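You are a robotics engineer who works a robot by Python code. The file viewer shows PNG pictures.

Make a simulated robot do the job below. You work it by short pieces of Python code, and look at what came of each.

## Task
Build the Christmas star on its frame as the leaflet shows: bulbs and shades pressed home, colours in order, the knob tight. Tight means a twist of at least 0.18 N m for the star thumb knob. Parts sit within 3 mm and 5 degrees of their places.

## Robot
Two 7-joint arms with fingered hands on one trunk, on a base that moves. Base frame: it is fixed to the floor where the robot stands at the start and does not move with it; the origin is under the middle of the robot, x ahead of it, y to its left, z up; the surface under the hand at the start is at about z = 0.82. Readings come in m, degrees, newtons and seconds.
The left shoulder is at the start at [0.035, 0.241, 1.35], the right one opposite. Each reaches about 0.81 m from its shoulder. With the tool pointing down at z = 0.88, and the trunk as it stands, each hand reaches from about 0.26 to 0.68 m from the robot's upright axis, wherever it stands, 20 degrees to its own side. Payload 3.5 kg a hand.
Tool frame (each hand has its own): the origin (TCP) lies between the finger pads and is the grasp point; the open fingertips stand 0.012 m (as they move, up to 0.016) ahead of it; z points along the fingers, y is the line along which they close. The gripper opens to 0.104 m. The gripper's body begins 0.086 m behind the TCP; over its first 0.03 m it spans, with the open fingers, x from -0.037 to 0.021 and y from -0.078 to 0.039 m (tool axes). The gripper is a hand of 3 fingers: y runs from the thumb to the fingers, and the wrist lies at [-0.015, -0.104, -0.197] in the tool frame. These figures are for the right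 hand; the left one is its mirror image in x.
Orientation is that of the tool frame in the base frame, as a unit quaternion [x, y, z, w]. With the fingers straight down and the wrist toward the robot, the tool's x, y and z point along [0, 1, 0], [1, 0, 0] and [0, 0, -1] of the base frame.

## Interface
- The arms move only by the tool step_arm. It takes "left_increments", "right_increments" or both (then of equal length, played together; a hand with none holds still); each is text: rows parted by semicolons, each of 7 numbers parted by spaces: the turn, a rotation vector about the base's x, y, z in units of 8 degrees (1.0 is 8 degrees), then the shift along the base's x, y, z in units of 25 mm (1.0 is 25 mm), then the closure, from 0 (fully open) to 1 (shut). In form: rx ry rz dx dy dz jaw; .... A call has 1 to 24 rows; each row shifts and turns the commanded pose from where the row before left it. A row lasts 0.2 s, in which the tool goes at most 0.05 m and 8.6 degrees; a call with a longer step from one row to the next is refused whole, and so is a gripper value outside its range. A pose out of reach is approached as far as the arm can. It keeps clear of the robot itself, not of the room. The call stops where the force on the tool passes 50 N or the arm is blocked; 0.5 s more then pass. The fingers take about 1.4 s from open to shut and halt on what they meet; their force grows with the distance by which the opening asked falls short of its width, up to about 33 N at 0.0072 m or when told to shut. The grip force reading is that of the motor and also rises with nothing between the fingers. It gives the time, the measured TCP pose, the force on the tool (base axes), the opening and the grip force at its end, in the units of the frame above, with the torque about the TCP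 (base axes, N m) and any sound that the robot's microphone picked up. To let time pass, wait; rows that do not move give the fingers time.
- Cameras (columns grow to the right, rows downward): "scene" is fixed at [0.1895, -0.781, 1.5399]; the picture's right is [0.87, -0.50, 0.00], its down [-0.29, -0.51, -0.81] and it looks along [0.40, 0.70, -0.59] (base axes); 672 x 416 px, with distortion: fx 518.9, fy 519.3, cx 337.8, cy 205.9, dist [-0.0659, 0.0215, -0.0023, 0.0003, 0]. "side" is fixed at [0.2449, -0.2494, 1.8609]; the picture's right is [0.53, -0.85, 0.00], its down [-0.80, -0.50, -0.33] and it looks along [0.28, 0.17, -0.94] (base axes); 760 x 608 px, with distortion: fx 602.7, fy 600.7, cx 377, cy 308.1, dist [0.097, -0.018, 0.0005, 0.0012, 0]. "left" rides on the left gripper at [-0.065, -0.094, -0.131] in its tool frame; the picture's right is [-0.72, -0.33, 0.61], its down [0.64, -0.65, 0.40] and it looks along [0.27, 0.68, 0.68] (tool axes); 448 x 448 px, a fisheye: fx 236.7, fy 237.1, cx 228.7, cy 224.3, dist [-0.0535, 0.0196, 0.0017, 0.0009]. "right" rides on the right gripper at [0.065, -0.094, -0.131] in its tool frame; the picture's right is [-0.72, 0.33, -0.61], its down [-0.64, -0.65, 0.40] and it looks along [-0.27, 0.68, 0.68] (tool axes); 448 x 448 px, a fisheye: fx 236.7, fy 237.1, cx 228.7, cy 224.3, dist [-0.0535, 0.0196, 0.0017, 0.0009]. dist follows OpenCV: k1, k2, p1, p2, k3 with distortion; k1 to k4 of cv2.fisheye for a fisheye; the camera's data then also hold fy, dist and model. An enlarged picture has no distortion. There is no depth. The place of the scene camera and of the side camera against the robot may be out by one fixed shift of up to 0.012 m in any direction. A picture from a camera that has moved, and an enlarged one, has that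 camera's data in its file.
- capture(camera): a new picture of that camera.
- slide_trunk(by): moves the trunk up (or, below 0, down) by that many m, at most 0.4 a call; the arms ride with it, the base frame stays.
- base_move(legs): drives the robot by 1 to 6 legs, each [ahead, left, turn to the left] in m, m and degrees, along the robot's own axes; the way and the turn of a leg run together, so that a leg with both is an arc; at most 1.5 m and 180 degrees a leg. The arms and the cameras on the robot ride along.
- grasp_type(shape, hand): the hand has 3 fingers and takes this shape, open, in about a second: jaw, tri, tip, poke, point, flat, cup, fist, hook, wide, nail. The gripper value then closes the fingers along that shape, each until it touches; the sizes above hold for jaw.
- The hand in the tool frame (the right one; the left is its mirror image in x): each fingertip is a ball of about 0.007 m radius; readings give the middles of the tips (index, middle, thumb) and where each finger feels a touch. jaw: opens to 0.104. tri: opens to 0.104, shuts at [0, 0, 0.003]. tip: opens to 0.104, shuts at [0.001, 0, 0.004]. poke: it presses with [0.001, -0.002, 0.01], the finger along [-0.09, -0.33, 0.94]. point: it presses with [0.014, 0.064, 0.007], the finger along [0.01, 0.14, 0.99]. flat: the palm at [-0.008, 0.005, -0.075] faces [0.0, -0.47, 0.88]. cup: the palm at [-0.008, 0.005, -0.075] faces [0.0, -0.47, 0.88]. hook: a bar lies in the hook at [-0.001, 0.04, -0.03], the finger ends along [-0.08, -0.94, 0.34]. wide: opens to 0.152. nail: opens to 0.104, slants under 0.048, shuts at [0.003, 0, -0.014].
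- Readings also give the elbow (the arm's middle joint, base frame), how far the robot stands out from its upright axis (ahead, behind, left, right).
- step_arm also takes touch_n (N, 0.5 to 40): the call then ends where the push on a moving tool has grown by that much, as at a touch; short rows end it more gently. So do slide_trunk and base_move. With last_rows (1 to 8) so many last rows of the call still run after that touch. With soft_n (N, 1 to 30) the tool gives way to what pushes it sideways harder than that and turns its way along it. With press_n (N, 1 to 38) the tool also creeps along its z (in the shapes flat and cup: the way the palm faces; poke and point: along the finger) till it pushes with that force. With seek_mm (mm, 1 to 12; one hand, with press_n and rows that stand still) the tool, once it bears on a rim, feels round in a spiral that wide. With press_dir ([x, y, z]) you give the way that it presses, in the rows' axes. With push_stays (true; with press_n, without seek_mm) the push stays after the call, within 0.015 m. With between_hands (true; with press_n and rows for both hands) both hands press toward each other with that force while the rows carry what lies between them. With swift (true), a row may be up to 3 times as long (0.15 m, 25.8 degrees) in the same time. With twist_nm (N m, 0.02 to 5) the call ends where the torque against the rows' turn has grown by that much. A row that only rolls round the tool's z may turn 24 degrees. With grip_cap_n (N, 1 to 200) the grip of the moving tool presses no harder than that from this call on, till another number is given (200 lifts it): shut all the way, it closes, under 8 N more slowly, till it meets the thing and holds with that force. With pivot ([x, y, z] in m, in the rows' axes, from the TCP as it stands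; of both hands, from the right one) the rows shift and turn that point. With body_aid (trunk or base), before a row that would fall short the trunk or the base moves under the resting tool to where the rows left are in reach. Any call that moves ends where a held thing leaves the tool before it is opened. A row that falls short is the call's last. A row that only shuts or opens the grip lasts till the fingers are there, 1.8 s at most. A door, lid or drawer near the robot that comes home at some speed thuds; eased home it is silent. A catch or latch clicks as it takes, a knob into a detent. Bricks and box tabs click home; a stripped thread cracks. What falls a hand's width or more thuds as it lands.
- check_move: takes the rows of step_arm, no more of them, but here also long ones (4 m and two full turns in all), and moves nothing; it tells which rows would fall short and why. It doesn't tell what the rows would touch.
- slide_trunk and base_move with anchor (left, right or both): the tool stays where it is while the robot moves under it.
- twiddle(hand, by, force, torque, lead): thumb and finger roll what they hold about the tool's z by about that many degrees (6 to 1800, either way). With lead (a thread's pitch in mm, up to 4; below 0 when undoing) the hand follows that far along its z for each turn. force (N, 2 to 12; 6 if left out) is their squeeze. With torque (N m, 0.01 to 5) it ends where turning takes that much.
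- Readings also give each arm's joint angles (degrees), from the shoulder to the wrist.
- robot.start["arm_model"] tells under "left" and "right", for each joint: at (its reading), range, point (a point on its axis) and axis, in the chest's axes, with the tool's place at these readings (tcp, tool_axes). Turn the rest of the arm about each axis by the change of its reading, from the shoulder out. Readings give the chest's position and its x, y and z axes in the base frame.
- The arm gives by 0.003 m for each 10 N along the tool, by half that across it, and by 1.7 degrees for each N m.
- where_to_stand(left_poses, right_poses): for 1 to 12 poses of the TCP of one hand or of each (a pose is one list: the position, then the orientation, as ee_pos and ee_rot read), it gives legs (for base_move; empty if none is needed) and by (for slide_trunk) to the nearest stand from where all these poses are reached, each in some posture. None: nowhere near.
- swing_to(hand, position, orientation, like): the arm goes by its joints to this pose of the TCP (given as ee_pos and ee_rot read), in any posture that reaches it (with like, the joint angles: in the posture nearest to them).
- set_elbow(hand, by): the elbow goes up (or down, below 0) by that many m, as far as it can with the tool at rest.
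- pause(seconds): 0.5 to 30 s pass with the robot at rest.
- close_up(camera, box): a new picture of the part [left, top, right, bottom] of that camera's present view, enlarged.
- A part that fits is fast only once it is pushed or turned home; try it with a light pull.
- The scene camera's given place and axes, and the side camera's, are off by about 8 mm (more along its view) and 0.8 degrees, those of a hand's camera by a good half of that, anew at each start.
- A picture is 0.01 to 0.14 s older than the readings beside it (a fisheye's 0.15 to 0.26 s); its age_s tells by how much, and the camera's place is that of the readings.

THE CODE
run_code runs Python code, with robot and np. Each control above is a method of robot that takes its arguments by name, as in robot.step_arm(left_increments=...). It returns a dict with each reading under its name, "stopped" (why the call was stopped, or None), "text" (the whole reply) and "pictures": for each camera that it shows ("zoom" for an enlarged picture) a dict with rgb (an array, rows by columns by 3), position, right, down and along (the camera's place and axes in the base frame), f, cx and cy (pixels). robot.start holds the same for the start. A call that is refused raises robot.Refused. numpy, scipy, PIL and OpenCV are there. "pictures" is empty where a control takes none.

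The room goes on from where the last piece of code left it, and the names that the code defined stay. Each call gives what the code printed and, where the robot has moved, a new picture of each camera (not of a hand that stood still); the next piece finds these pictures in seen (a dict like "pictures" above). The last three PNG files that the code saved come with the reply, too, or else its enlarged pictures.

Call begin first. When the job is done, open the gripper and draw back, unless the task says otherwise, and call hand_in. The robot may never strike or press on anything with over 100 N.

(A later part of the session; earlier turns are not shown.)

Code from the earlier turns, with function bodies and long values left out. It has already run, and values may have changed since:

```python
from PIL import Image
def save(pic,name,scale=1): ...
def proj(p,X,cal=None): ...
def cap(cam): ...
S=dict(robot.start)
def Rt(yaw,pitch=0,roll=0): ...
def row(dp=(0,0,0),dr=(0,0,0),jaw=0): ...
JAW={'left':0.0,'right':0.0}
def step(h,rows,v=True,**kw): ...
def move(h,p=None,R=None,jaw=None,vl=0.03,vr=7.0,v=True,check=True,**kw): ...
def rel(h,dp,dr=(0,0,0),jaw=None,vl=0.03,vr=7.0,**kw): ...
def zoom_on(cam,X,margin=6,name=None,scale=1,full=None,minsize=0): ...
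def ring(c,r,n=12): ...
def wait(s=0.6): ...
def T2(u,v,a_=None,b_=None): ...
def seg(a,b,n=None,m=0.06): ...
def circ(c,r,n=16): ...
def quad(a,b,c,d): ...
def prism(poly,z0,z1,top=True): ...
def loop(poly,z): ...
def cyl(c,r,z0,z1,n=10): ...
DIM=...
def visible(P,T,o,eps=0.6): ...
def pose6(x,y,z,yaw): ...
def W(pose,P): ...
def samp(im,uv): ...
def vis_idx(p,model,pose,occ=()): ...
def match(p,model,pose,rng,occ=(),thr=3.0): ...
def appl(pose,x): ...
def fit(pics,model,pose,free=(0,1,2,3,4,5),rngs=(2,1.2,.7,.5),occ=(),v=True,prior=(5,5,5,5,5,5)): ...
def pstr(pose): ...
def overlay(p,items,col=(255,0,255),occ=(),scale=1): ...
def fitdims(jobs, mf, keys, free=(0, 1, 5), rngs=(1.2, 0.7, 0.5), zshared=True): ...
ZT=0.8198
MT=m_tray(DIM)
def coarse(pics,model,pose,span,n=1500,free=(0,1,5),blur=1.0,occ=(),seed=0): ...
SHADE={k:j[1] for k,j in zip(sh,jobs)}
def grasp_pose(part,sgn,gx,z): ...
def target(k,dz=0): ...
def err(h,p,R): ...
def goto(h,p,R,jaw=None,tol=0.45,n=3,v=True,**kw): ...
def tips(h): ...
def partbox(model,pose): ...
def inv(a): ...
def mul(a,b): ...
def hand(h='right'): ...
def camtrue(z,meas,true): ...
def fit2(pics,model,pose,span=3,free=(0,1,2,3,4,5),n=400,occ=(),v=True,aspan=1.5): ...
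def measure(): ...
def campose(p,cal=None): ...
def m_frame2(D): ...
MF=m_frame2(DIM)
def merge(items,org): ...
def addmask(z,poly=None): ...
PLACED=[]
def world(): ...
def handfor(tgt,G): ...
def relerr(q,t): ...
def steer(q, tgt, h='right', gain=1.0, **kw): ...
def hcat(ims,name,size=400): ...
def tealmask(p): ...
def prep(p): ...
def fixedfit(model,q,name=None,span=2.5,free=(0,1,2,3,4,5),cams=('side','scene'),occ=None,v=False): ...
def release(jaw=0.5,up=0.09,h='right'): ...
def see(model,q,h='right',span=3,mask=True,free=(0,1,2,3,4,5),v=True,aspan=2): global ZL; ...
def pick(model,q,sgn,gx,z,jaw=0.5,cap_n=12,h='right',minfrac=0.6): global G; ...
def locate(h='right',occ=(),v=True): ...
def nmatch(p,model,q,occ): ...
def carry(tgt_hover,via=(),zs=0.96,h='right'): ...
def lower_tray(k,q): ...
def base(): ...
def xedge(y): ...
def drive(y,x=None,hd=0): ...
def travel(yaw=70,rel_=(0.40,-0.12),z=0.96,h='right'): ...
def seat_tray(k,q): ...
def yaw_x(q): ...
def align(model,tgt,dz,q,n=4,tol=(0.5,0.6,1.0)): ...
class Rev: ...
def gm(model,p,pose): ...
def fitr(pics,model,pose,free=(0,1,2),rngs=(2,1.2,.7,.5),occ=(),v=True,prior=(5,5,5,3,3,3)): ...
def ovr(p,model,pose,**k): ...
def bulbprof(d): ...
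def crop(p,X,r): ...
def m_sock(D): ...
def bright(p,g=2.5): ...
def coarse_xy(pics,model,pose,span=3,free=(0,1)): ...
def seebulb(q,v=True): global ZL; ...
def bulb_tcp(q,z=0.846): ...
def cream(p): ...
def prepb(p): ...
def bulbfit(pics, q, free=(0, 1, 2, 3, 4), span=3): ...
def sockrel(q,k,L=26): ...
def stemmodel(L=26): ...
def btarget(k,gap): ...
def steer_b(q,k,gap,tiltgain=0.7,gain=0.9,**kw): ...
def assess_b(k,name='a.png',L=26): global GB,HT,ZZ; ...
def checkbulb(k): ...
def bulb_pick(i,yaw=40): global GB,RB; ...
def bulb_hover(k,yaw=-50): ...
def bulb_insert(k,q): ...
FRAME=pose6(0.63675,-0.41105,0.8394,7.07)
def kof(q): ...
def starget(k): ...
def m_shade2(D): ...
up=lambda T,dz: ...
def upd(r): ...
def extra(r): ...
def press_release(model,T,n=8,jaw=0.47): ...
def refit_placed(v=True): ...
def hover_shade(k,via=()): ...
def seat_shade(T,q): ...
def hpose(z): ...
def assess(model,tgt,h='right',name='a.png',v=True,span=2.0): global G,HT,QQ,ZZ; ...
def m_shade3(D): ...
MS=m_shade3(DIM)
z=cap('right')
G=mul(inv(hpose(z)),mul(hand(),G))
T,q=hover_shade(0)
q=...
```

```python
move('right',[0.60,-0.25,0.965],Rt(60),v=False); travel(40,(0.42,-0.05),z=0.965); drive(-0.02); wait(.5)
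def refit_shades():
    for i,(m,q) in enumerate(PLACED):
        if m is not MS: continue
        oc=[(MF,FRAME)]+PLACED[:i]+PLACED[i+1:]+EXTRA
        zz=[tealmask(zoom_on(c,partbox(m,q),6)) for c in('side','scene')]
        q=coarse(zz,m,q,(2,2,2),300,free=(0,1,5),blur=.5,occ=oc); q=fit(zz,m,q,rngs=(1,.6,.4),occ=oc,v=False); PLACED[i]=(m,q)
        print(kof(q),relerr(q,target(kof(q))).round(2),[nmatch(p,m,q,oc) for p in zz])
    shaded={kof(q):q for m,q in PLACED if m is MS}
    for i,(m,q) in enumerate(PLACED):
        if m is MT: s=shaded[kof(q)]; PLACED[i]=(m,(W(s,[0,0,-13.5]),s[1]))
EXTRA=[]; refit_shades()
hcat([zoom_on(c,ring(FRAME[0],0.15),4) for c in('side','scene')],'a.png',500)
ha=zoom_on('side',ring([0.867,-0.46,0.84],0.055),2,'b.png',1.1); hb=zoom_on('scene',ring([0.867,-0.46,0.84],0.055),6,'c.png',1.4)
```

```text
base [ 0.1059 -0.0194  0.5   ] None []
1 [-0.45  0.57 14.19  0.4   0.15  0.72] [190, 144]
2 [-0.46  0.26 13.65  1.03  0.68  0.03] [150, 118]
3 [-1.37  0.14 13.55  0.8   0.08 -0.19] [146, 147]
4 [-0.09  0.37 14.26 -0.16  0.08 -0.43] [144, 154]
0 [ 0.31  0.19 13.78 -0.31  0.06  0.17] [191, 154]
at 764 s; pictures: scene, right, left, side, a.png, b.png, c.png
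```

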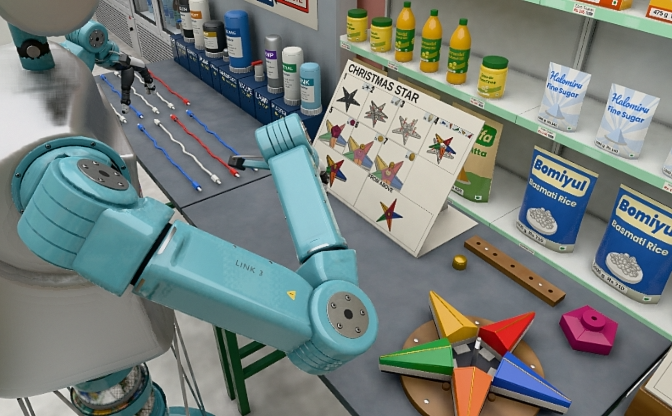

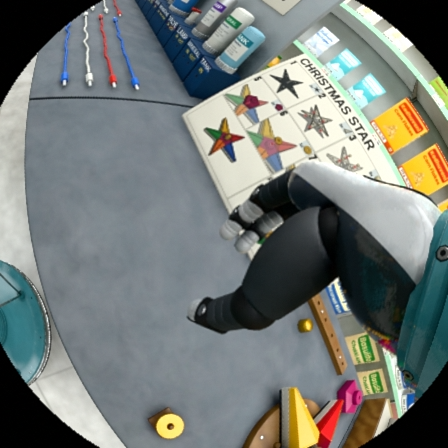

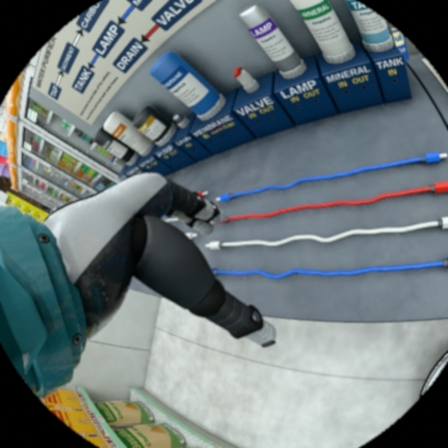

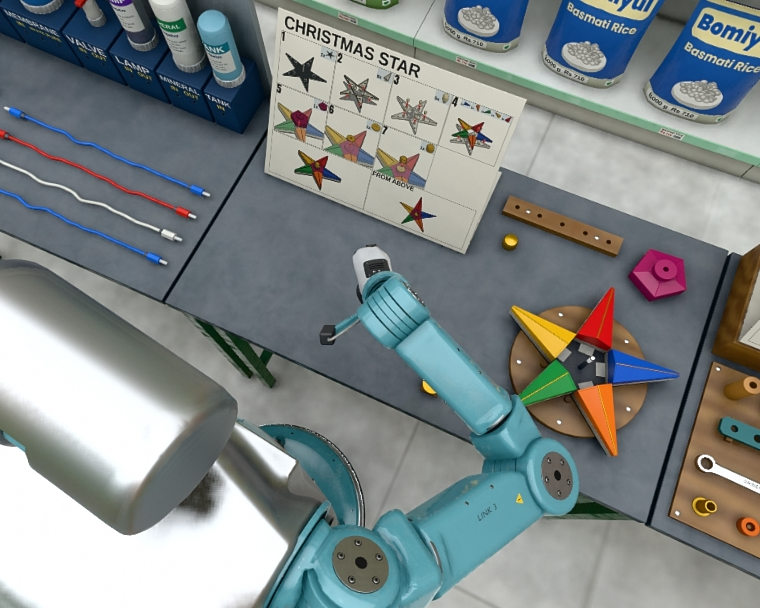

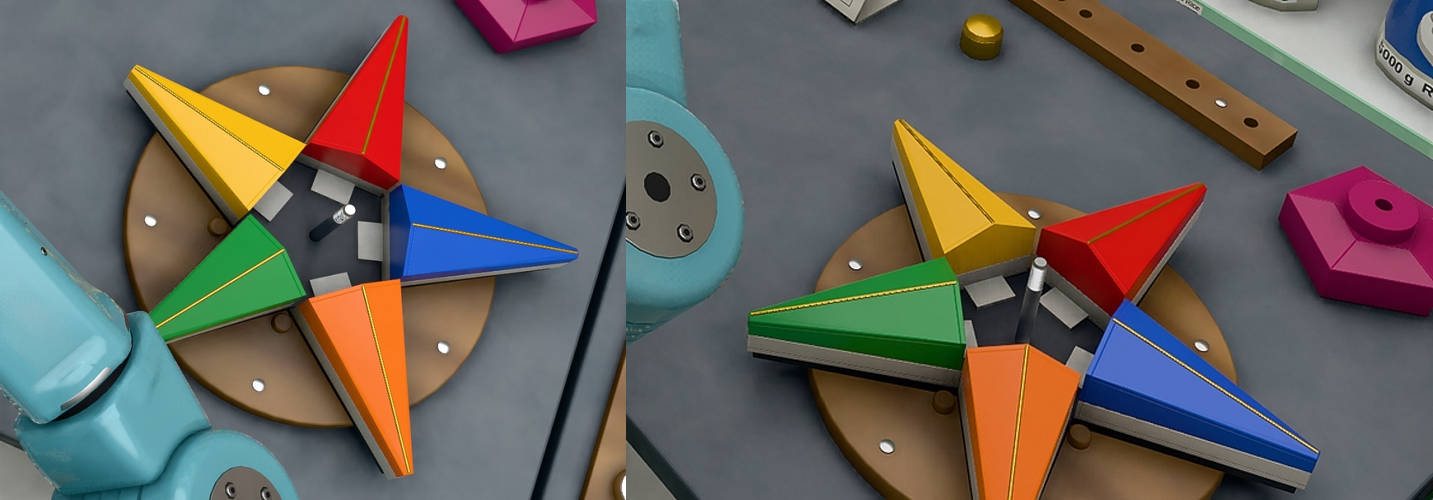

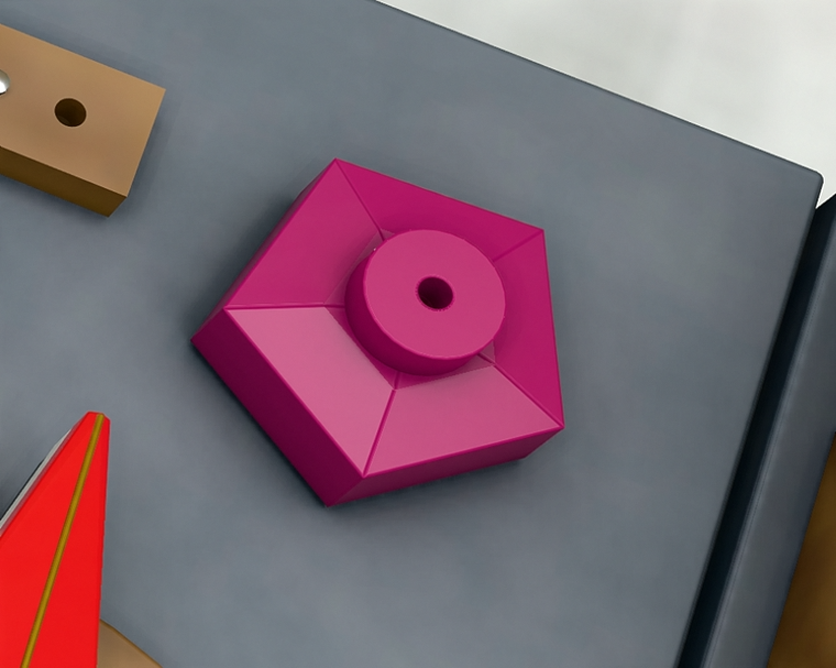

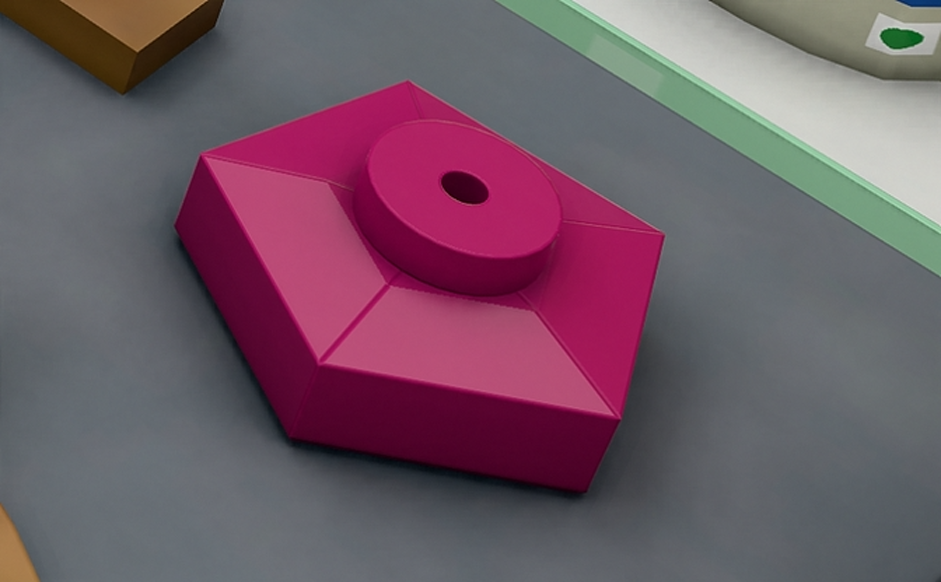

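```python
hp_={'hole':((435,293),(465,187)),'c1':((337,159),(408,81)),'c2':((543,230),(664,235)),'c3':((563,428),(620,418)),'c4':((364,476),(320,364)),'c5':((226,308),(202,155)),'c5b':((191,341),(175,228)),'c4b':((328,506),(290,438)),'i4':((396,387),(391,284))}
HQ={k:T2(*v,ha,hb) for k,v in hp_.items()}; c=HQ['hole'][0]
for k,(X,e) in HQ.items(): d=X-c; print(k,X,e,'r=%.4f ang=%.2f'%(np.hypot(*d[:2]),np.degrees(np.arctan2(d[1],d[0]))))
DIM.update(hr=48.,hh=25.,hbr=18.,hbz=46.,hhr=4.5,hir=22.,hiz=35.)
def m_hub(D):
    a=np.radians(36+72*np.arange(5)); o=list(zip(D['hr']*np.cos(a),D['hr']*np.sin(a))); i=list(zip(D['hir']*np.cos(a),D['hir']*np.sin(a)))
    E=loop(o,0)+loop(o,D['hh'])+[seg((*p,0),(*p,D['hh']),6,.12) for p in o]+[circ((0,0,D['hbz']),D['hbr'],32),circ((0,0,D['hbz']),D['hhr'],20)]
    T=prism(o,0,D['hh'])+cyl((0,0),D['hbr']-.3,D['hh'],D['hbz']-.05,16)
    for k in range(5): T+=quad((*o[k],D['hh']),(*o[(k+1)%5],D['hh']),(*i[(k+1)%5],D['hiz']),(*i[k],D['hiz']))
    return np.vstack(E),np.array(T,float)
d=HQ['c1'][0]-c; ya=np.degrees(np.arctan2(d[1],d[0]))-36
DIM.update(hr=np.hypot(*d[:2])*1000,hh=(HQ['c4'][0][2]-ZT)*1000,hbz=(c[2]-ZT)*1000,hiz=(HQ['i4'][0][2]-ZT)*1000,hir=np.hypot(*(HQ['i4'][0]-c)[:2])*1000)
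jobs=[[[ha,hb],pose6(c[0],c[1],ZT,ya)]]
fitdims(jobs,m_hub,['hr','hh','hbr','hbz','hhr'],rngs=(1.5,1,.6,.4)); HUB=jobs[0][1]; MH=m_hub(DIM)
pa=zoom_on('side',ring([0.637,-0.411,0.885],0.02),0); pb=zoom_on('scene',ring([0.637,-0.411,0.885],0.02),0)
hcat([overlay(ha,[(MH,HUB)]),overlay(hb,[(MH,HUB)])],'a.png',400)
hcat([crop(pa,[0.637,-0.411,0.89],100),crop(pb,[0.637,-0.411,0.89],100)],'b.png',500)
```

```text
hole [ 0.8649 -0.4541  0.8636] [0.29, 0.29] r=0.0000 ang=0.00
c1 [ 0.8985 -0.4191  0.8458] [0.09, 0.09] r=0.0485 ang=46.18
c2 [ 0.9091 -0.4753  0.8451] [0.21, 0.21] r=0.0490 ang=-25.70
c3 [ 0.858  -0.5024  0.8456] [0.42, 0.42] r=0.0488 ang=-98.13
c4 [ 0.8174 -0.4628  0.8451] [0.21, 0.21] r=0.0483 ang=-169.56
c5 [ 0.842  -0.4116  0.8455] [0.01, 0.01] r=0.0483 ang=118.32
c5b [ 0.842  -0.4113  0.822 ] [0.2, 0.2] r=0.0485 ang=118.23
c4b [ 0.8172 -0.4629  0.822 ] [0.18, 0.18] r=0.0485 ang=-169.51
i4 [ 0.8418 -0.4585  0.8513] [0.17, 0.17] r=0.0236 ang=-169.07
{'hr': np.float64(48.67), 'hh': np.float64(26.31), 'hbr': np.float64(18.69), 'hbz': np.float64(43.81), 'hhr': np.float64(4.59)} med 0.0845610761978956
p=[ 865.  -453.9  819.3] yaw=10.23 pitch=0.00 roll=0.00
at 764 s; pictures: a.png, b.png
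```

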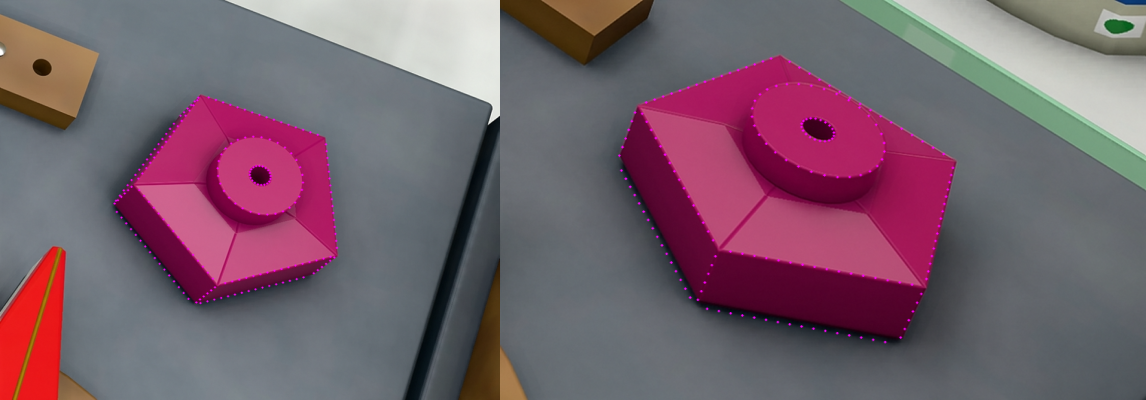

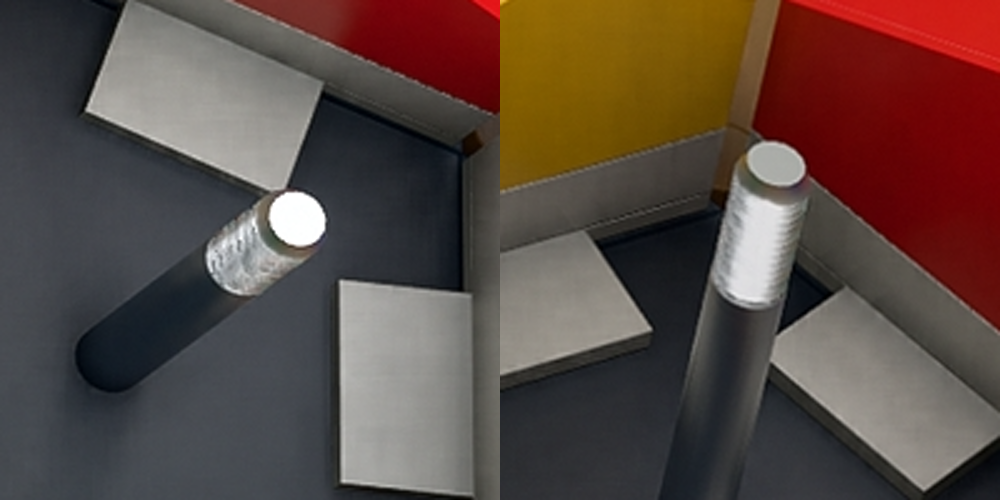

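```python
MP=Rev([(4,-16),(4,-1.2),(3,0)],extra=circ((0,0,0),3.0,20))
def uvcrop(p,X,r,u,size=500): return proj(p,X)[0].round()-r+np.array(u)*2*r/size
X0=[0.637,-0.411,0.89]; t,e=T2(uvcrop(pa,X0,100,(297,219)),uvcrop(pb,X0,100,(276,163)),pa,pb); print(t,e)
POST=fitr([pa,pb],(circ((0,0,0),3.0,20),np.zeros((1,3,3))+99),(t,np.eye(3)),rngs=(.5,.3,.3))
DIM['hb0']=2.5
def m_hub(D):
    a=np.radians(36+72*np.arange(5)); o=list(zip(D['hr']*np.cos(a),D['hr']*np.sin(a))); i=list(zip(D['hir']*np.cos(a),D['hir']*np.sin(a)))
    E=loop(o,D['hb0'])+loop(o,D['hh'])+[seg((*p,D['hb0']),(*p,D['hh']),6,.12) for p in o]+[circ((0,0,D['hbz']),D['hbr'],32),circ((0,0,D['hbz']),D['hhr'],20)]
    T=prism(o,D['hb0'],D['hh'])+cyl((0,0),D['hbr']-.3,D['hh'],D['hbz']-.05,16)
    for k in range(5): T+=quad((*o[k],D['hh']),(*o[(k+1)%5],D['hh']),(*i[(k+1)%5],D['hiz']),(*i[k],D['hiz']))
    return np.vstack(E),np.array(T,float)
jobs=[[[ha,hb],(np.r_[HUB[0][:2],ZT],HUB[1])]]
fitdims(jobs,m_hub,['hr','hh','hbr','hbz','hhr','hb0'],rngs=(1,.6,.4),zshared=False); HUB=jobs[0][1]; MH=m_hub(DIM)
r=upd(robot.grasp_type(shape='tri',hand='right')); JAW['right']=0
travel(10,(0.44,-0.27),z=0.965); drive(-0.25,x=0.155,hd=20)
RH=Rt(yaw_x(HUB)+36); move('right',[0.80,-0.44,0.965],RH,jaw=0.52,v=False)
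move('right',np.r_[HUB[0][:2],0.895],RH); wait(.6); print(S['right_fingertips'],S['right_elbow'])
q,fr=see(MH,HUB); save(overlay(ZL,[(MH,q)]),'a.png')
```

```text
[ 0.6371 -0.4114  0.9041] [0.11, 0.11]
  fit p=[ 637.2 -411.3  904.1] yaw=0.00 pitch=0.00 roll=0.00 n [(20, 20), (20, 20)] med 0.03
{'hr': np.float64(48.68), 'hh': np.float64(25.88), 'hbr': np.float64(18.78), 'hbz': np.float64(43.48), 'hhr': np.float64(4.59), 'hb0': np.float64(2.48)} med 0.08810800528624743
p=[ 864.9 -453.9  819.8] yaw=10.14 pitch=0.00 roll=0.00
base [ 0.1583 -0.2508 20.4   ] None []
R t=773.2 p=[ 0.8641 -0.4551  0.8925] yaw=46.31 tilt=0.11 F=[0.3, -0.3, 0.0] M=[-0.03, 0.01, 0.0] gap=0.0500 gf=0.1 q=[54, 51, -36, 64, 78, -61, -31]
[[0.0087, 0.0313, 0.0049], [-0.0093, 0.0316, 0.0034], [0.0005, -0.0335, 0.0028]] [0.5309, -0.6103, 1.0879]
  seen [-0.19 -0.63  0.98  0.11  0.85  0.03] match 154/156
at 774 s; pictures: scene, right, left, side, a.png
```

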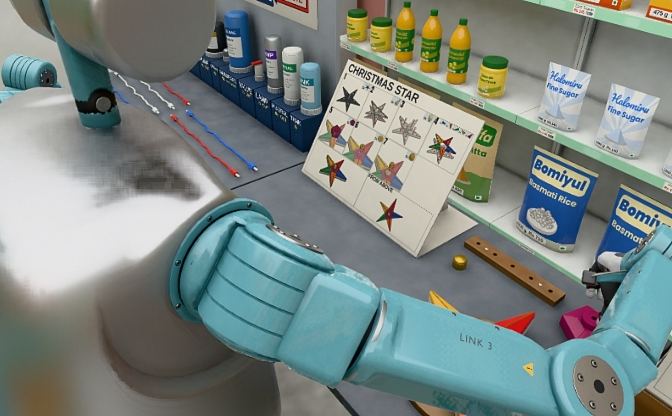

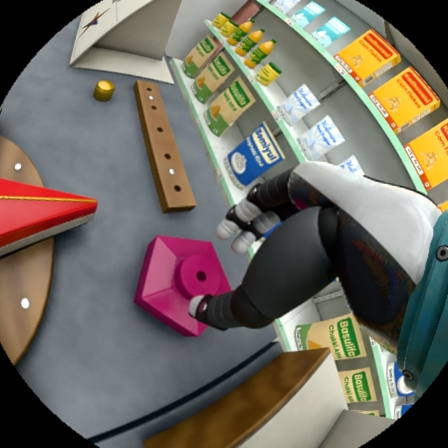

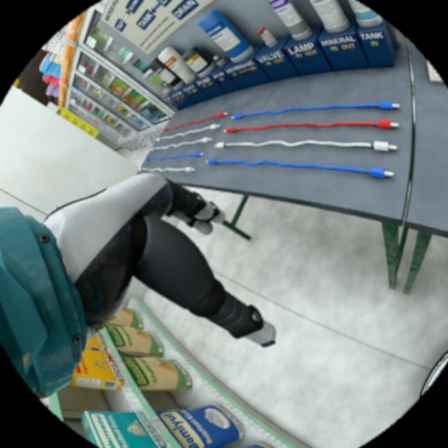

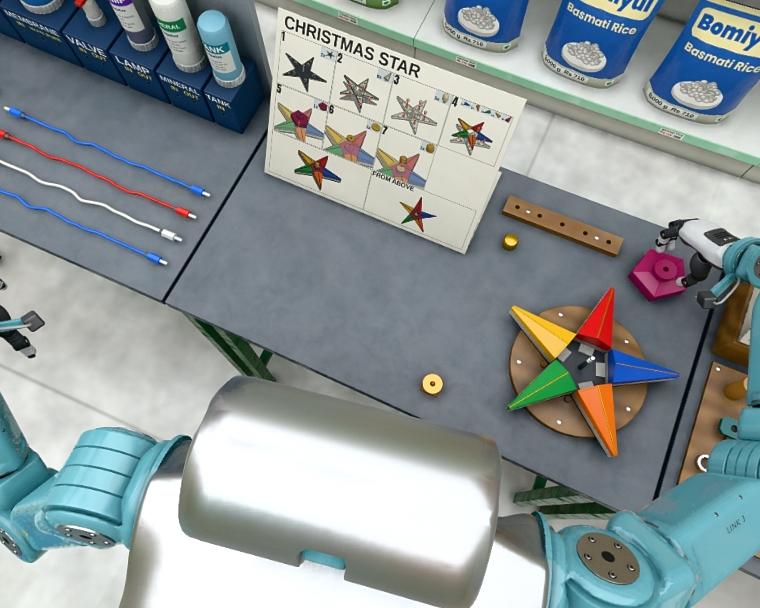

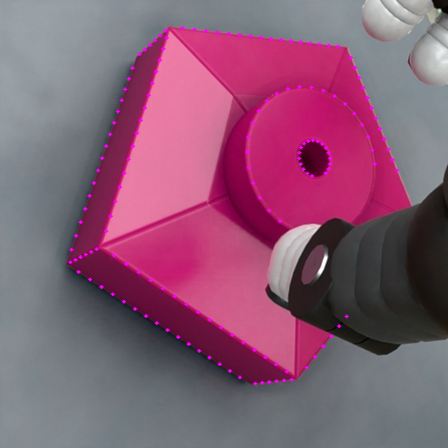

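```python
p=np.r_[q[0][:2]-RH[:2,1]*0.0005,0.875]; move('right',p,RH,vl=0.008,touch_n=2.5); wait(.6); q,fr=see(MH,q)
assert fr>0.7
p=np.r_[q[0][:2]-RH[:2,1]*0.0005,0.8628]; r=move('right',p,RH,vl=0.003,touch_n=2.5); wait(.6); q,fr=see(MH,q)
assert fr>0.7
z=cap('right'); G=mul(inv(hpose(z)),q); print(pstr(G))
step('right',[row(jaw=1.0)],grip_cap_n=15); wait(.6)
rel('right',[0,0,0.025],vl=0.006); wait(.8); print(S['right_mean force'],S['right_fingertips'])
z=cap('right'); q,fr=see(MH,mul(hpose(z),G),aspan=3); G=mul(inv(hpose(ZL)),q); print(pstr(G),pstr(q)); save(overlay(ZL,[(MH,q)]),'a.png')
```

```text
R t=775.0 p=[ 0.8652 -0.4552  0.8756] yaw=46.21 tilt=0.11 F=[0.5, 0.0, 1.3] M=[-0.05, 0.03, 0.01] gap=0.0500 gf=0.0 q=[52, 50, -36, 62, 78, -59, -33]
  seen [-0.27  0.66 -0.23  0.03 -0.14 -0.03] match 148/151
R t=777.5 p=[ 0.864  -0.4549  0.8635] yaw=45.84 tilt=0.34 F=[0.9, 0.5, 0.4] M=[0.0, -0.01, 0.03] gap=0.0500 gf=0.0 q=[52, 49, -35, 61, 78, -58, -34]
  seen [ 1.04  0.07 -1.53  0.07 -0.08 -0.11] match 127/130
p=[-0.9  1.3 43.1] yaw=125.62 pitch=-0.47 roll=179.82
R t=779.4 p=[ 0.8642 -0.4539  0.8623] yaw=45.84 tilt=0.23 F=[-0.6, -0.4, 2.1] M=[0.05, -0.05, 0.02] gap=0.0292 gf=14.9 q=[52, 49, -35, 61, 78, -58, -34]
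    None ['right_mean force: [0.04, 0.12, 1.09]', 'right_touch: [[0.0058, 0.0152, 0.0038], [-0.0063, 0.0167, 0.0056], [0.0, -0.0204, 0.0031]]']
R t=781.7 p=[ 0.8639 -0.4523  0.8895] yaw=45.84 tilt=0.26 F=[-0.1, -0.4, -0.3] M=[0.0, 0.01, 0.03] gap=0.0291 gf=15.0 q=[53, 51, -35, 64, 77, -61, -31]
    None ['right_touch: [[0.0057, 0.0162, 0.0046], [-0.0069, 0.0169, 0.0042], [-0.0002, -0.0186, 0.0023]]']
[-0.03, 0.13, -0.51] [[0.0097, 0.0193, 0.0042], [-0.009, 0.0211, 0.0037], [-0.0002, -0.0245, 0.0028]]
  seen [-3.28 -1.2  -0.77 -0.09  0.89  0.04] match 133/133
p=[ 0.  -2.1 43.8] yaw=125.71 pitch=-1.36 roll=179.85 p=[ 863.  -453.7  844.9] yaw=10.17 pitch=1.53 roll=-0.00
at 782 s; pictures: scene, right, side, a.png
```

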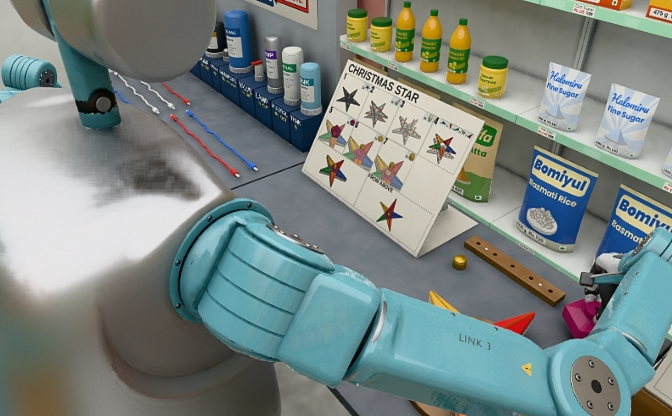

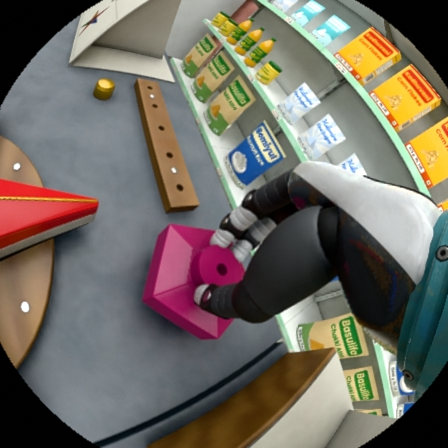

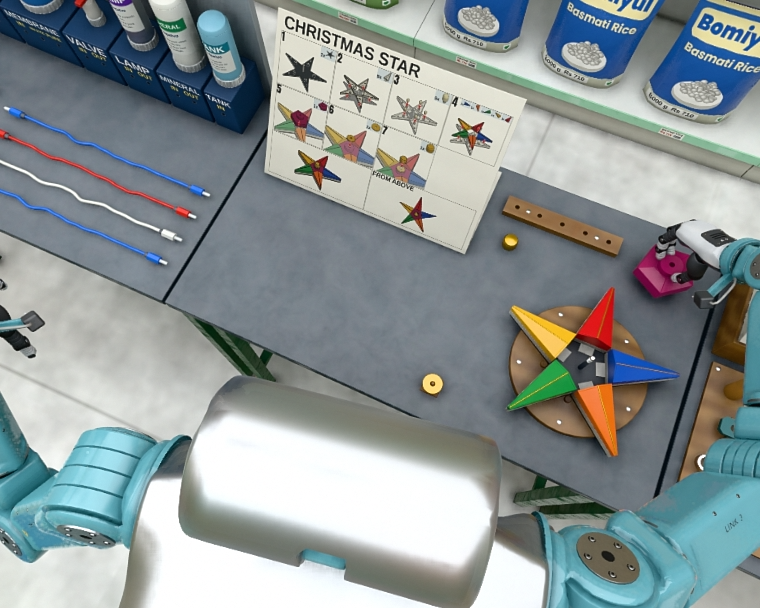

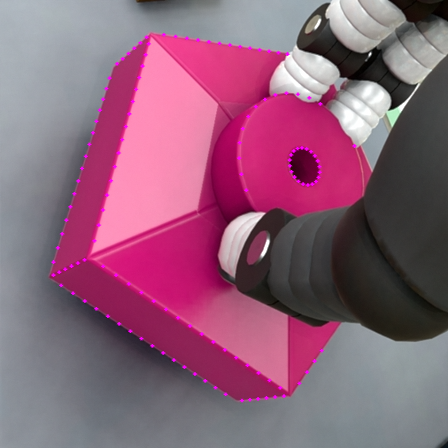

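```python
FRAME=pose6(0.6372,-0.4113,0.8394,7.2)
TH=pose6(0.6372,-0.4113,0.8394,7.3-72)
move('right',[0.86,-0.45,0.985],v=False); move('right',[0.70,-0.38,0.985],Rt(20),v=False)
travel(0,(0.46,-0.27),z=0.985); drive(-0.06,x=0.12,hd=0)
carry(up(TH,80),zs=0.985); q=assess(MH,TH,span=3); steer(q,up(TH,70)); q=assess(MH,TH)
```

```text
base [ 0.1203 -0.0708  0.1   ] None ['right_touch: [[0.0068, 0.0164, 0.004], [-0.0072, 0.0174, 0.0039], [0.0003, -0.0184, 0.002]]']
R t=792.8 p=[ 0.6374 -0.411   0.9636] yaw=-29.07 tilt=1.49 F=[0.8, -0.1, -1.0] M=[-0.01, 0.02, 0.02] gap=0.0294 gf=15.3 q=[50, 55, -40, 115, 33, -95, 66] [0.3285, -0.5406, 1.0821]
  joint: [-0.13 -1.32 80.85 -0.35 -0.29 -0.15] [('right', 133, 133), ('scene', 168, 204)] G p=[-0.3 -1.8 43.7] yaw=126.02 pitch=-1.11 roll=179.45
  joint: [ 0.81 -0.5  70.21 -0.34 -0.14  0.05] [('right', 132, 132), ('scene', 169, 204)] G p=[-0.2 -1.8 43.8] yaw=126.01 pitch=-1.27 roll=179.61
at 794 s; pictures: scene, right, left, side, a.png
```

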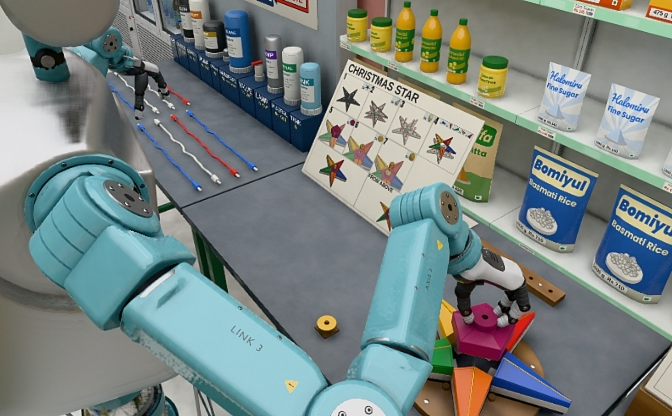

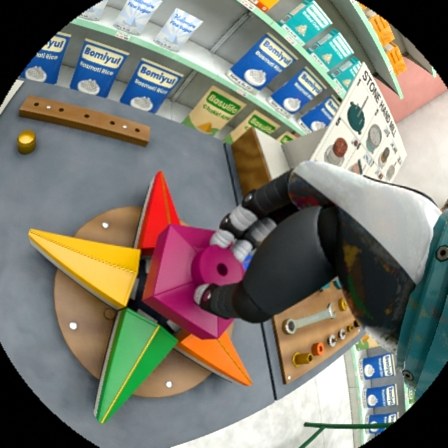

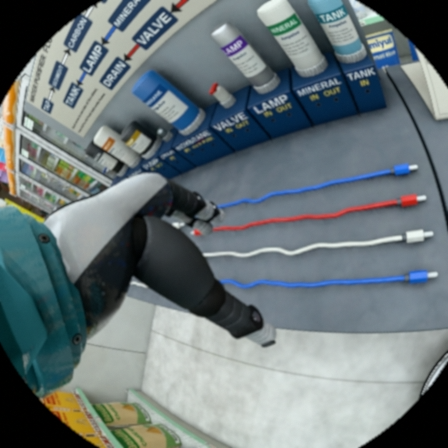

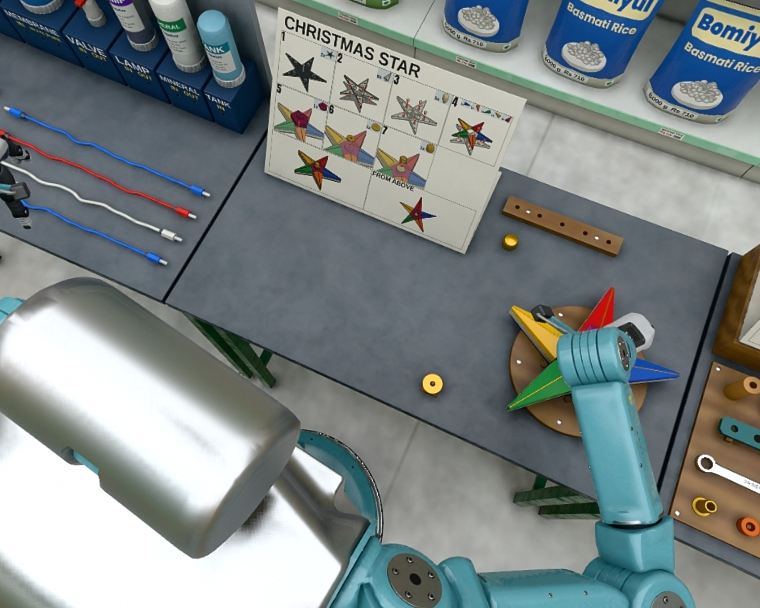

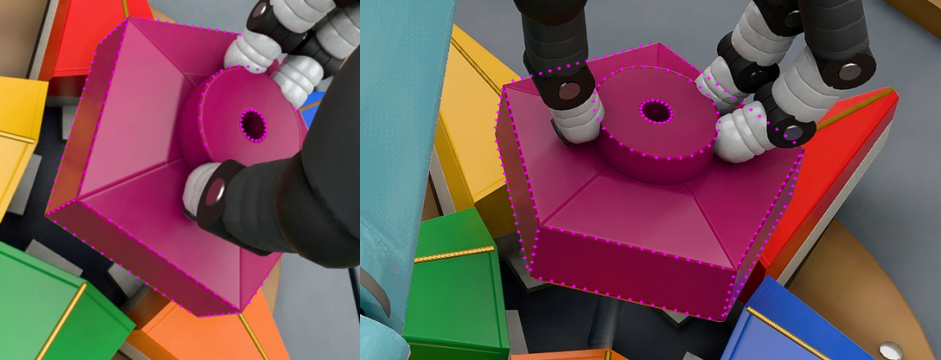

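```python
steer(q,up(TH,67.5),gain=0.8); q=assess(MH,TH)
q=align(MH,TH,67.5,q,n=2,tol=(0.7,0.7,0.9))
for hh in(56,42):
    r=rel('right',[0,0,(hh-relerr(q,TH)[2])/1000],vl=0.002,touch_n=3,v=False); wait(.6); print(S['right_mean force'],S['right_moment']); q=assess(MH,TH)
    if r['stopped']: break
```

```text
joint: [-0.4   0.37 67.09  0.18  0.28 -0.34] [('right', 133, 133), ('scene', 169, 204)] G p=[-0.2 -1.8 43.7] yaw=126.01 pitch=-1.22 roll=179.56
[0.06, -0.16, -0.66] [0.0, -0.02, 0.01]
  joint: [-0.74  0.24 56.48  0.24  0.54 -0.21] [('right', 132, 132), ('scene', 162, 204)] G p=[-0.1 -1.9 43.8] yaw=125.96 pitch=-1.44 roll=179.69
[-0.15, 0.08, -0.44] [-0.01, 0.02, -0.01]
  joint: [-1.12 -0.24 42.49  0.29  0.74 -0.17] [('right', 130, 130), ('scene', 164, 199)] G p=[-0.  -1.9 43.8] yaw=125.89 pitch=-1.58 roll=179.81
at 800 s; pictures: scene, right, side, a.png
```

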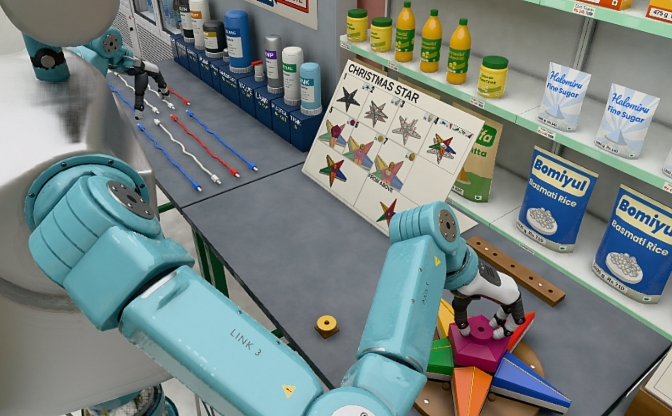

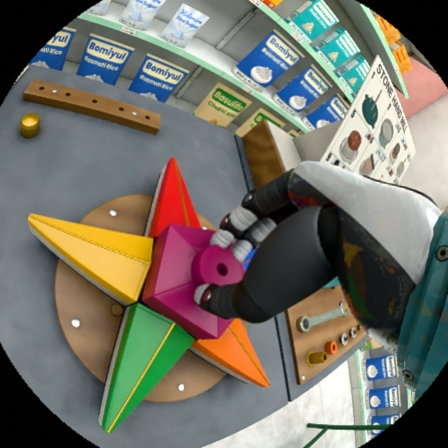

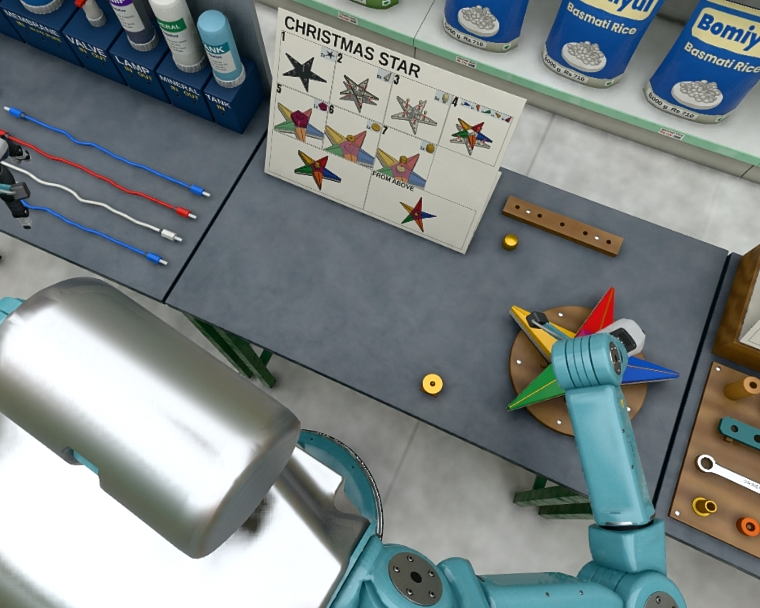

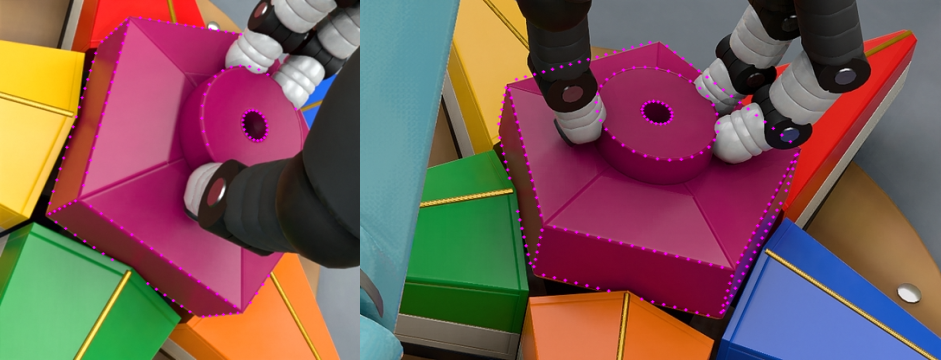

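```python
for hh in(32,18,6):
    e=relerr(q,TH); t=up(TH,e[2]-1); 
    if np.hypot(e[0],e[1])>0.6 or max(abs(e[3:]))>0.7: steer(q,t,gain=0.6,touch_n=3); e[2]-=0.6
    r=rel('right',[0,0,(hh-e[2])/1000],vl=0.002,touch_n=3,v=False); wait(.6); print(S['right_mean force'],S['right_moment']); q=assess(MH,TH)
    if r['stopped']: break
else:
    r=rel('right',[0,0,-0.009],vl=0.0015,touch_n=3,v=False); wait(.6); print(S['right_mean force'],S['right_moment']); q=assess(MH,TH)
```

```text
[-0.19, 0.13, -0.29] [0.0, -0.01, -0.02]
  joint: [ 0.14  0.41 32.41  0.19 -0.36 -0.27] [('right', 108, 109), ('scene', 150, 169)] G p=[-0.5 -1.8 43.6] yaw=125.98 pitch=-0.88 roll=179.41
[-0.05, 0.05, -0.76] [0.02, -0.01, 0.01]
  joint: [ 0.29  0.57 17.14  0.04 -0.69 -0.24] [('right', 76, 81), ('scene', 119, 139)] G p=[-0.7 -1.5 43.7] yaw=126.11 pitch=-0.54 roll=179.47
[-0.45, 0.18, -0.41] [0.0, 0.03, -0.01]
  joint: [0.7  0.36 5.21 0.84 0.03 0.22] [('right', 48, 50), ('side', 27, 31), ('scene', 67, 80)] G p=[-0.3 -1.5 44.2] yaw=125.35 pitch=-0.96 roll=179.48
R t=811.3 p=[ 0.6396 -0.4115  0.8855] yaw=-28.66 tilt=1.28 F=[0.4, 1.7, 2.4] M=[-0.01, 0.0, 0.0] gap=0.0272 gf=15.4 q=[42, 54, -44, 110, 26, -84, 70]
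    stopped in row 5 (right hand): the force on the tool changed by as much as was asked; the commanded pose now lies on the row's line, as far along as the tool got ['right_touch: [[0.0079, 0.0146, 0.0034], [-0.0068, 0.0167, 0.0099], [0.0002, -0.019, 0.0024]]']
[-0.51, 0.48, 0.51] [-0.03, -0.03, 0.04]
  joint: [0.46 0.53 3.11 0.38 0.35 0.2 ] [('right', 43, 49), ('side', 23, 28), ('scene', 67, 82)] G p=[-0.3 -1.4 43.5] yaw=125.75 pitch=-1.39 roll=179.63
at 812 s; pictures: scene, right, side, a.png
```

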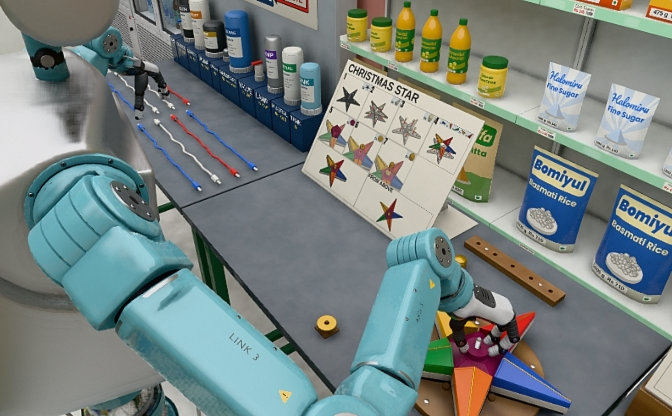

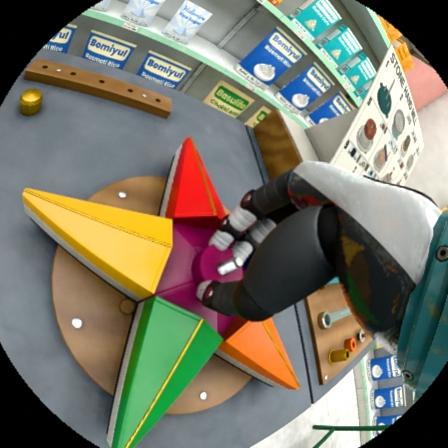

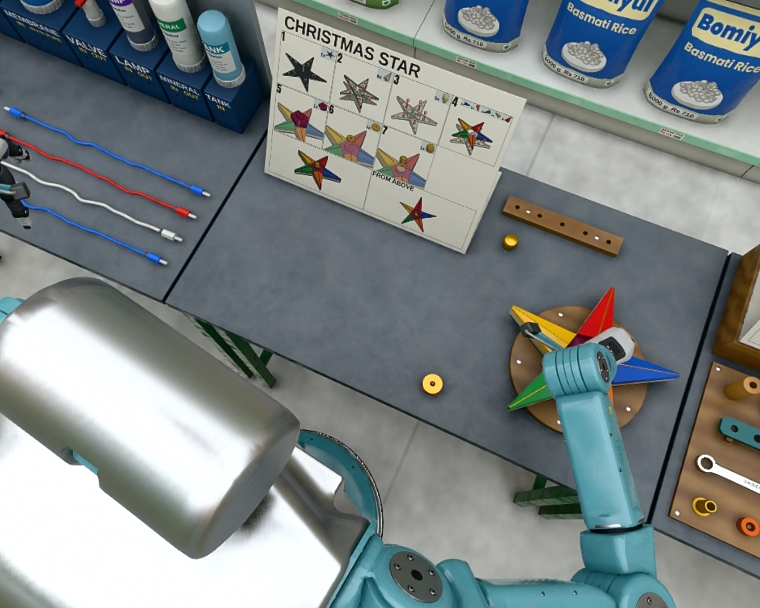

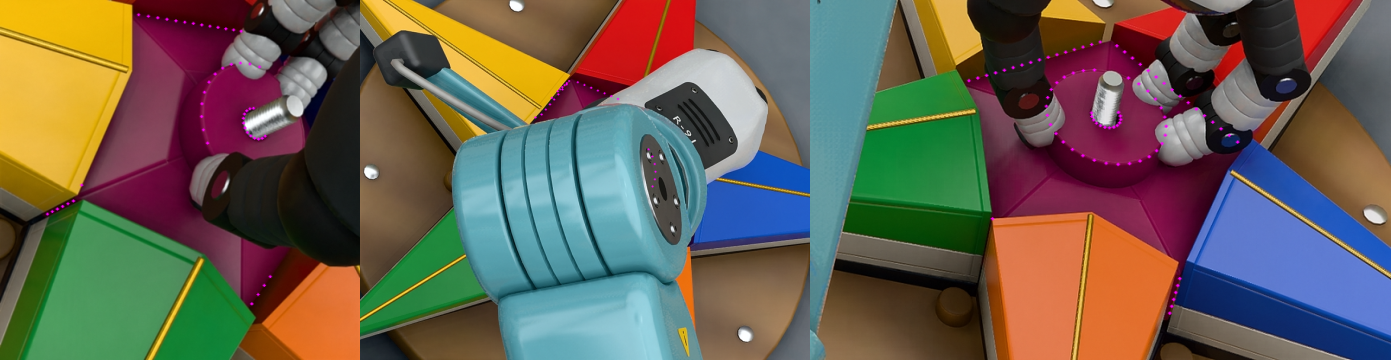

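```python
step('right',[row([0,0,0.0012],jaw=1.0)],v=False); wait(.5)
step('right',[row(jaw=0.66)]); wait(.5); print(S['right_mean force'])
rel('right',[0,0,0.03],vl=0.005,touch_n=4); rel('right',[0,0,0.06],v=False)
move('right',[0.54,-0.20,0.965],Rt(20),v=False); wait(.6)
oc=[(world(),FRAME)]; zz=[tealmask(zoom_on(c,partbox(MH,up(TH,2.5)),8)) for c in('side','scene')]
q=fit2(zz,MH,up(TH,2.5),span=2,occ=oc); print(relerr(q,TH).round(2)); HUBQ=q
hcat([overlay(p,[(MH,q)],occ=oc) for p in zz],'a.png',450)
```

```text
R t=814.1 p=[ 0.6387 -0.4105  0.8879] yaw=-28.66 tilt=1.23 F=[-1.2, 0.4, 0.6] M=[0.02, 0.06, 0.01] gap=0.0359 gf=0.1 q=[42, 54, -44, 110, 26, -84, 70]
    None ['right_mean force: [-0.35, 0.59, 0.51]']
[-0.79, 0.73, 1.1]
R t=816.3 p=[ 0.639  -0.4093  0.9164] yaw=-28.66 tilt=1.23 F=[-0.6, 0.6, 1.0] M=[-0.01, 0.0, 0.0] gap=0.0364 gf=0.0 q=[44, 54, -42, 112, 28, -88, 69]
  fit p=[ 638.1 -411.4  842.1] yaw=-65.53 pitch=0.05 roll=0.17 n [(117, 135), (79, 82)] med 0.12
[ 0.5   0.8   2.67 -0.83  0.05  0.17]
at 820 s; pictures: scene, right, side, a.png
```

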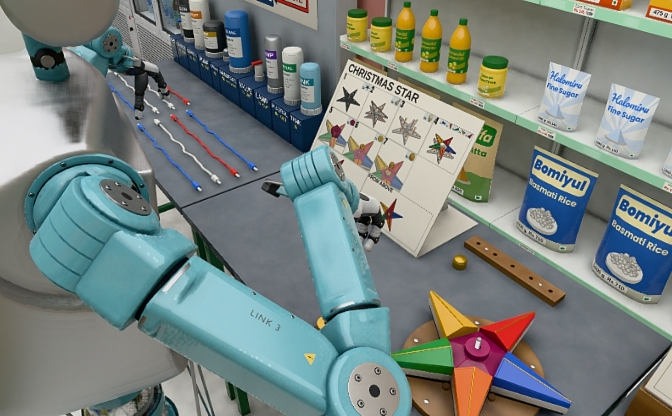

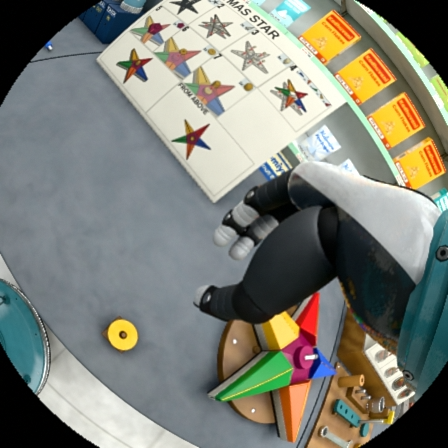

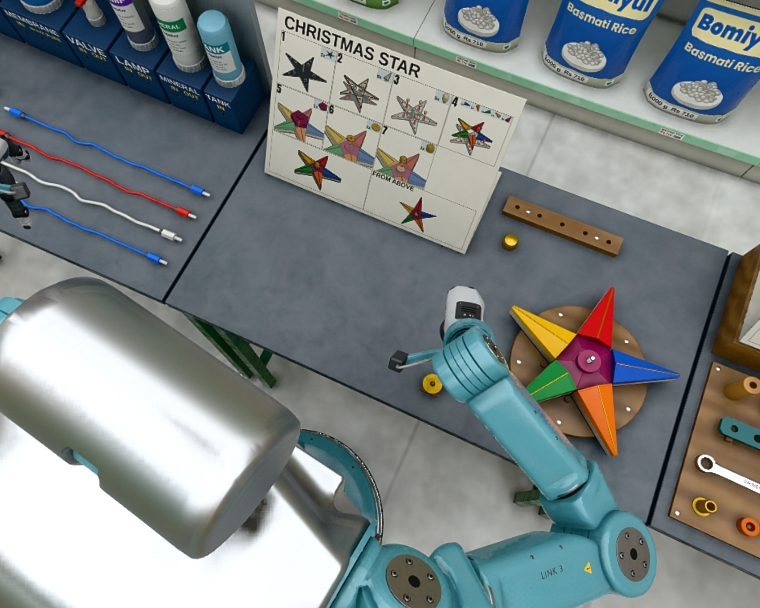

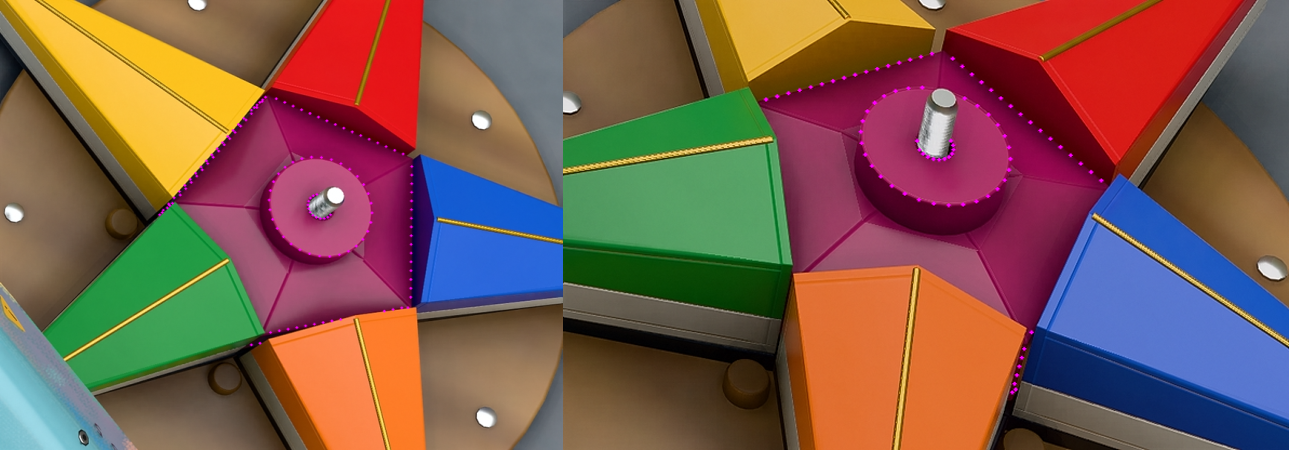

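```python
EXTRA=[(MH,HUBQ)]
move('right',[0.56,-0.02,0.965],Rt(20),v=False); drive(0.15); wait(.6); refit_shades()
wa=zoom_on('side',ring([0.478,-0.214,0.83],0.02),0); wb=zoom_on('scene',ring([0.478,-0.214,0.83],0.02),0)
ka=zoom_on('side',ring([0.79,-0.2,0.83],0.02),0); kb=zoom_on('scene',ring([0.79,-0.2,0.83],0.02),0)
XW=[0.478,-0.214,0.83]; XK=[0.79,-0.2,0.83]
hcat([crop(wa,XW,100),crop(wb,XW,100)],'a.png',600); hcat([crop(ka,XK,75),crop(kb,XK,75)],'b.png',600)
```

```text
base [0.0851 0.154  0.    ] None []
1 [-0.47 -0.15 14.27 -0.22  0.13  0.94] [171, 144]
2 [-0.26 -0.32 13.65  0.86  0.66  0.03] [150, 115]
3 [-0.87 -0.05 13.61  0.65  0.13 -0.28] [202, 147]
4 [-0.    0.63 14.29 -0.29  0.04 -0.41] [144, 138]
0 [-0.07  0.26 13.85 -0.4   0.08  0.15] [173, 139]
at 825 s; pictures: scene, right, left, side, a.png, b.png
```

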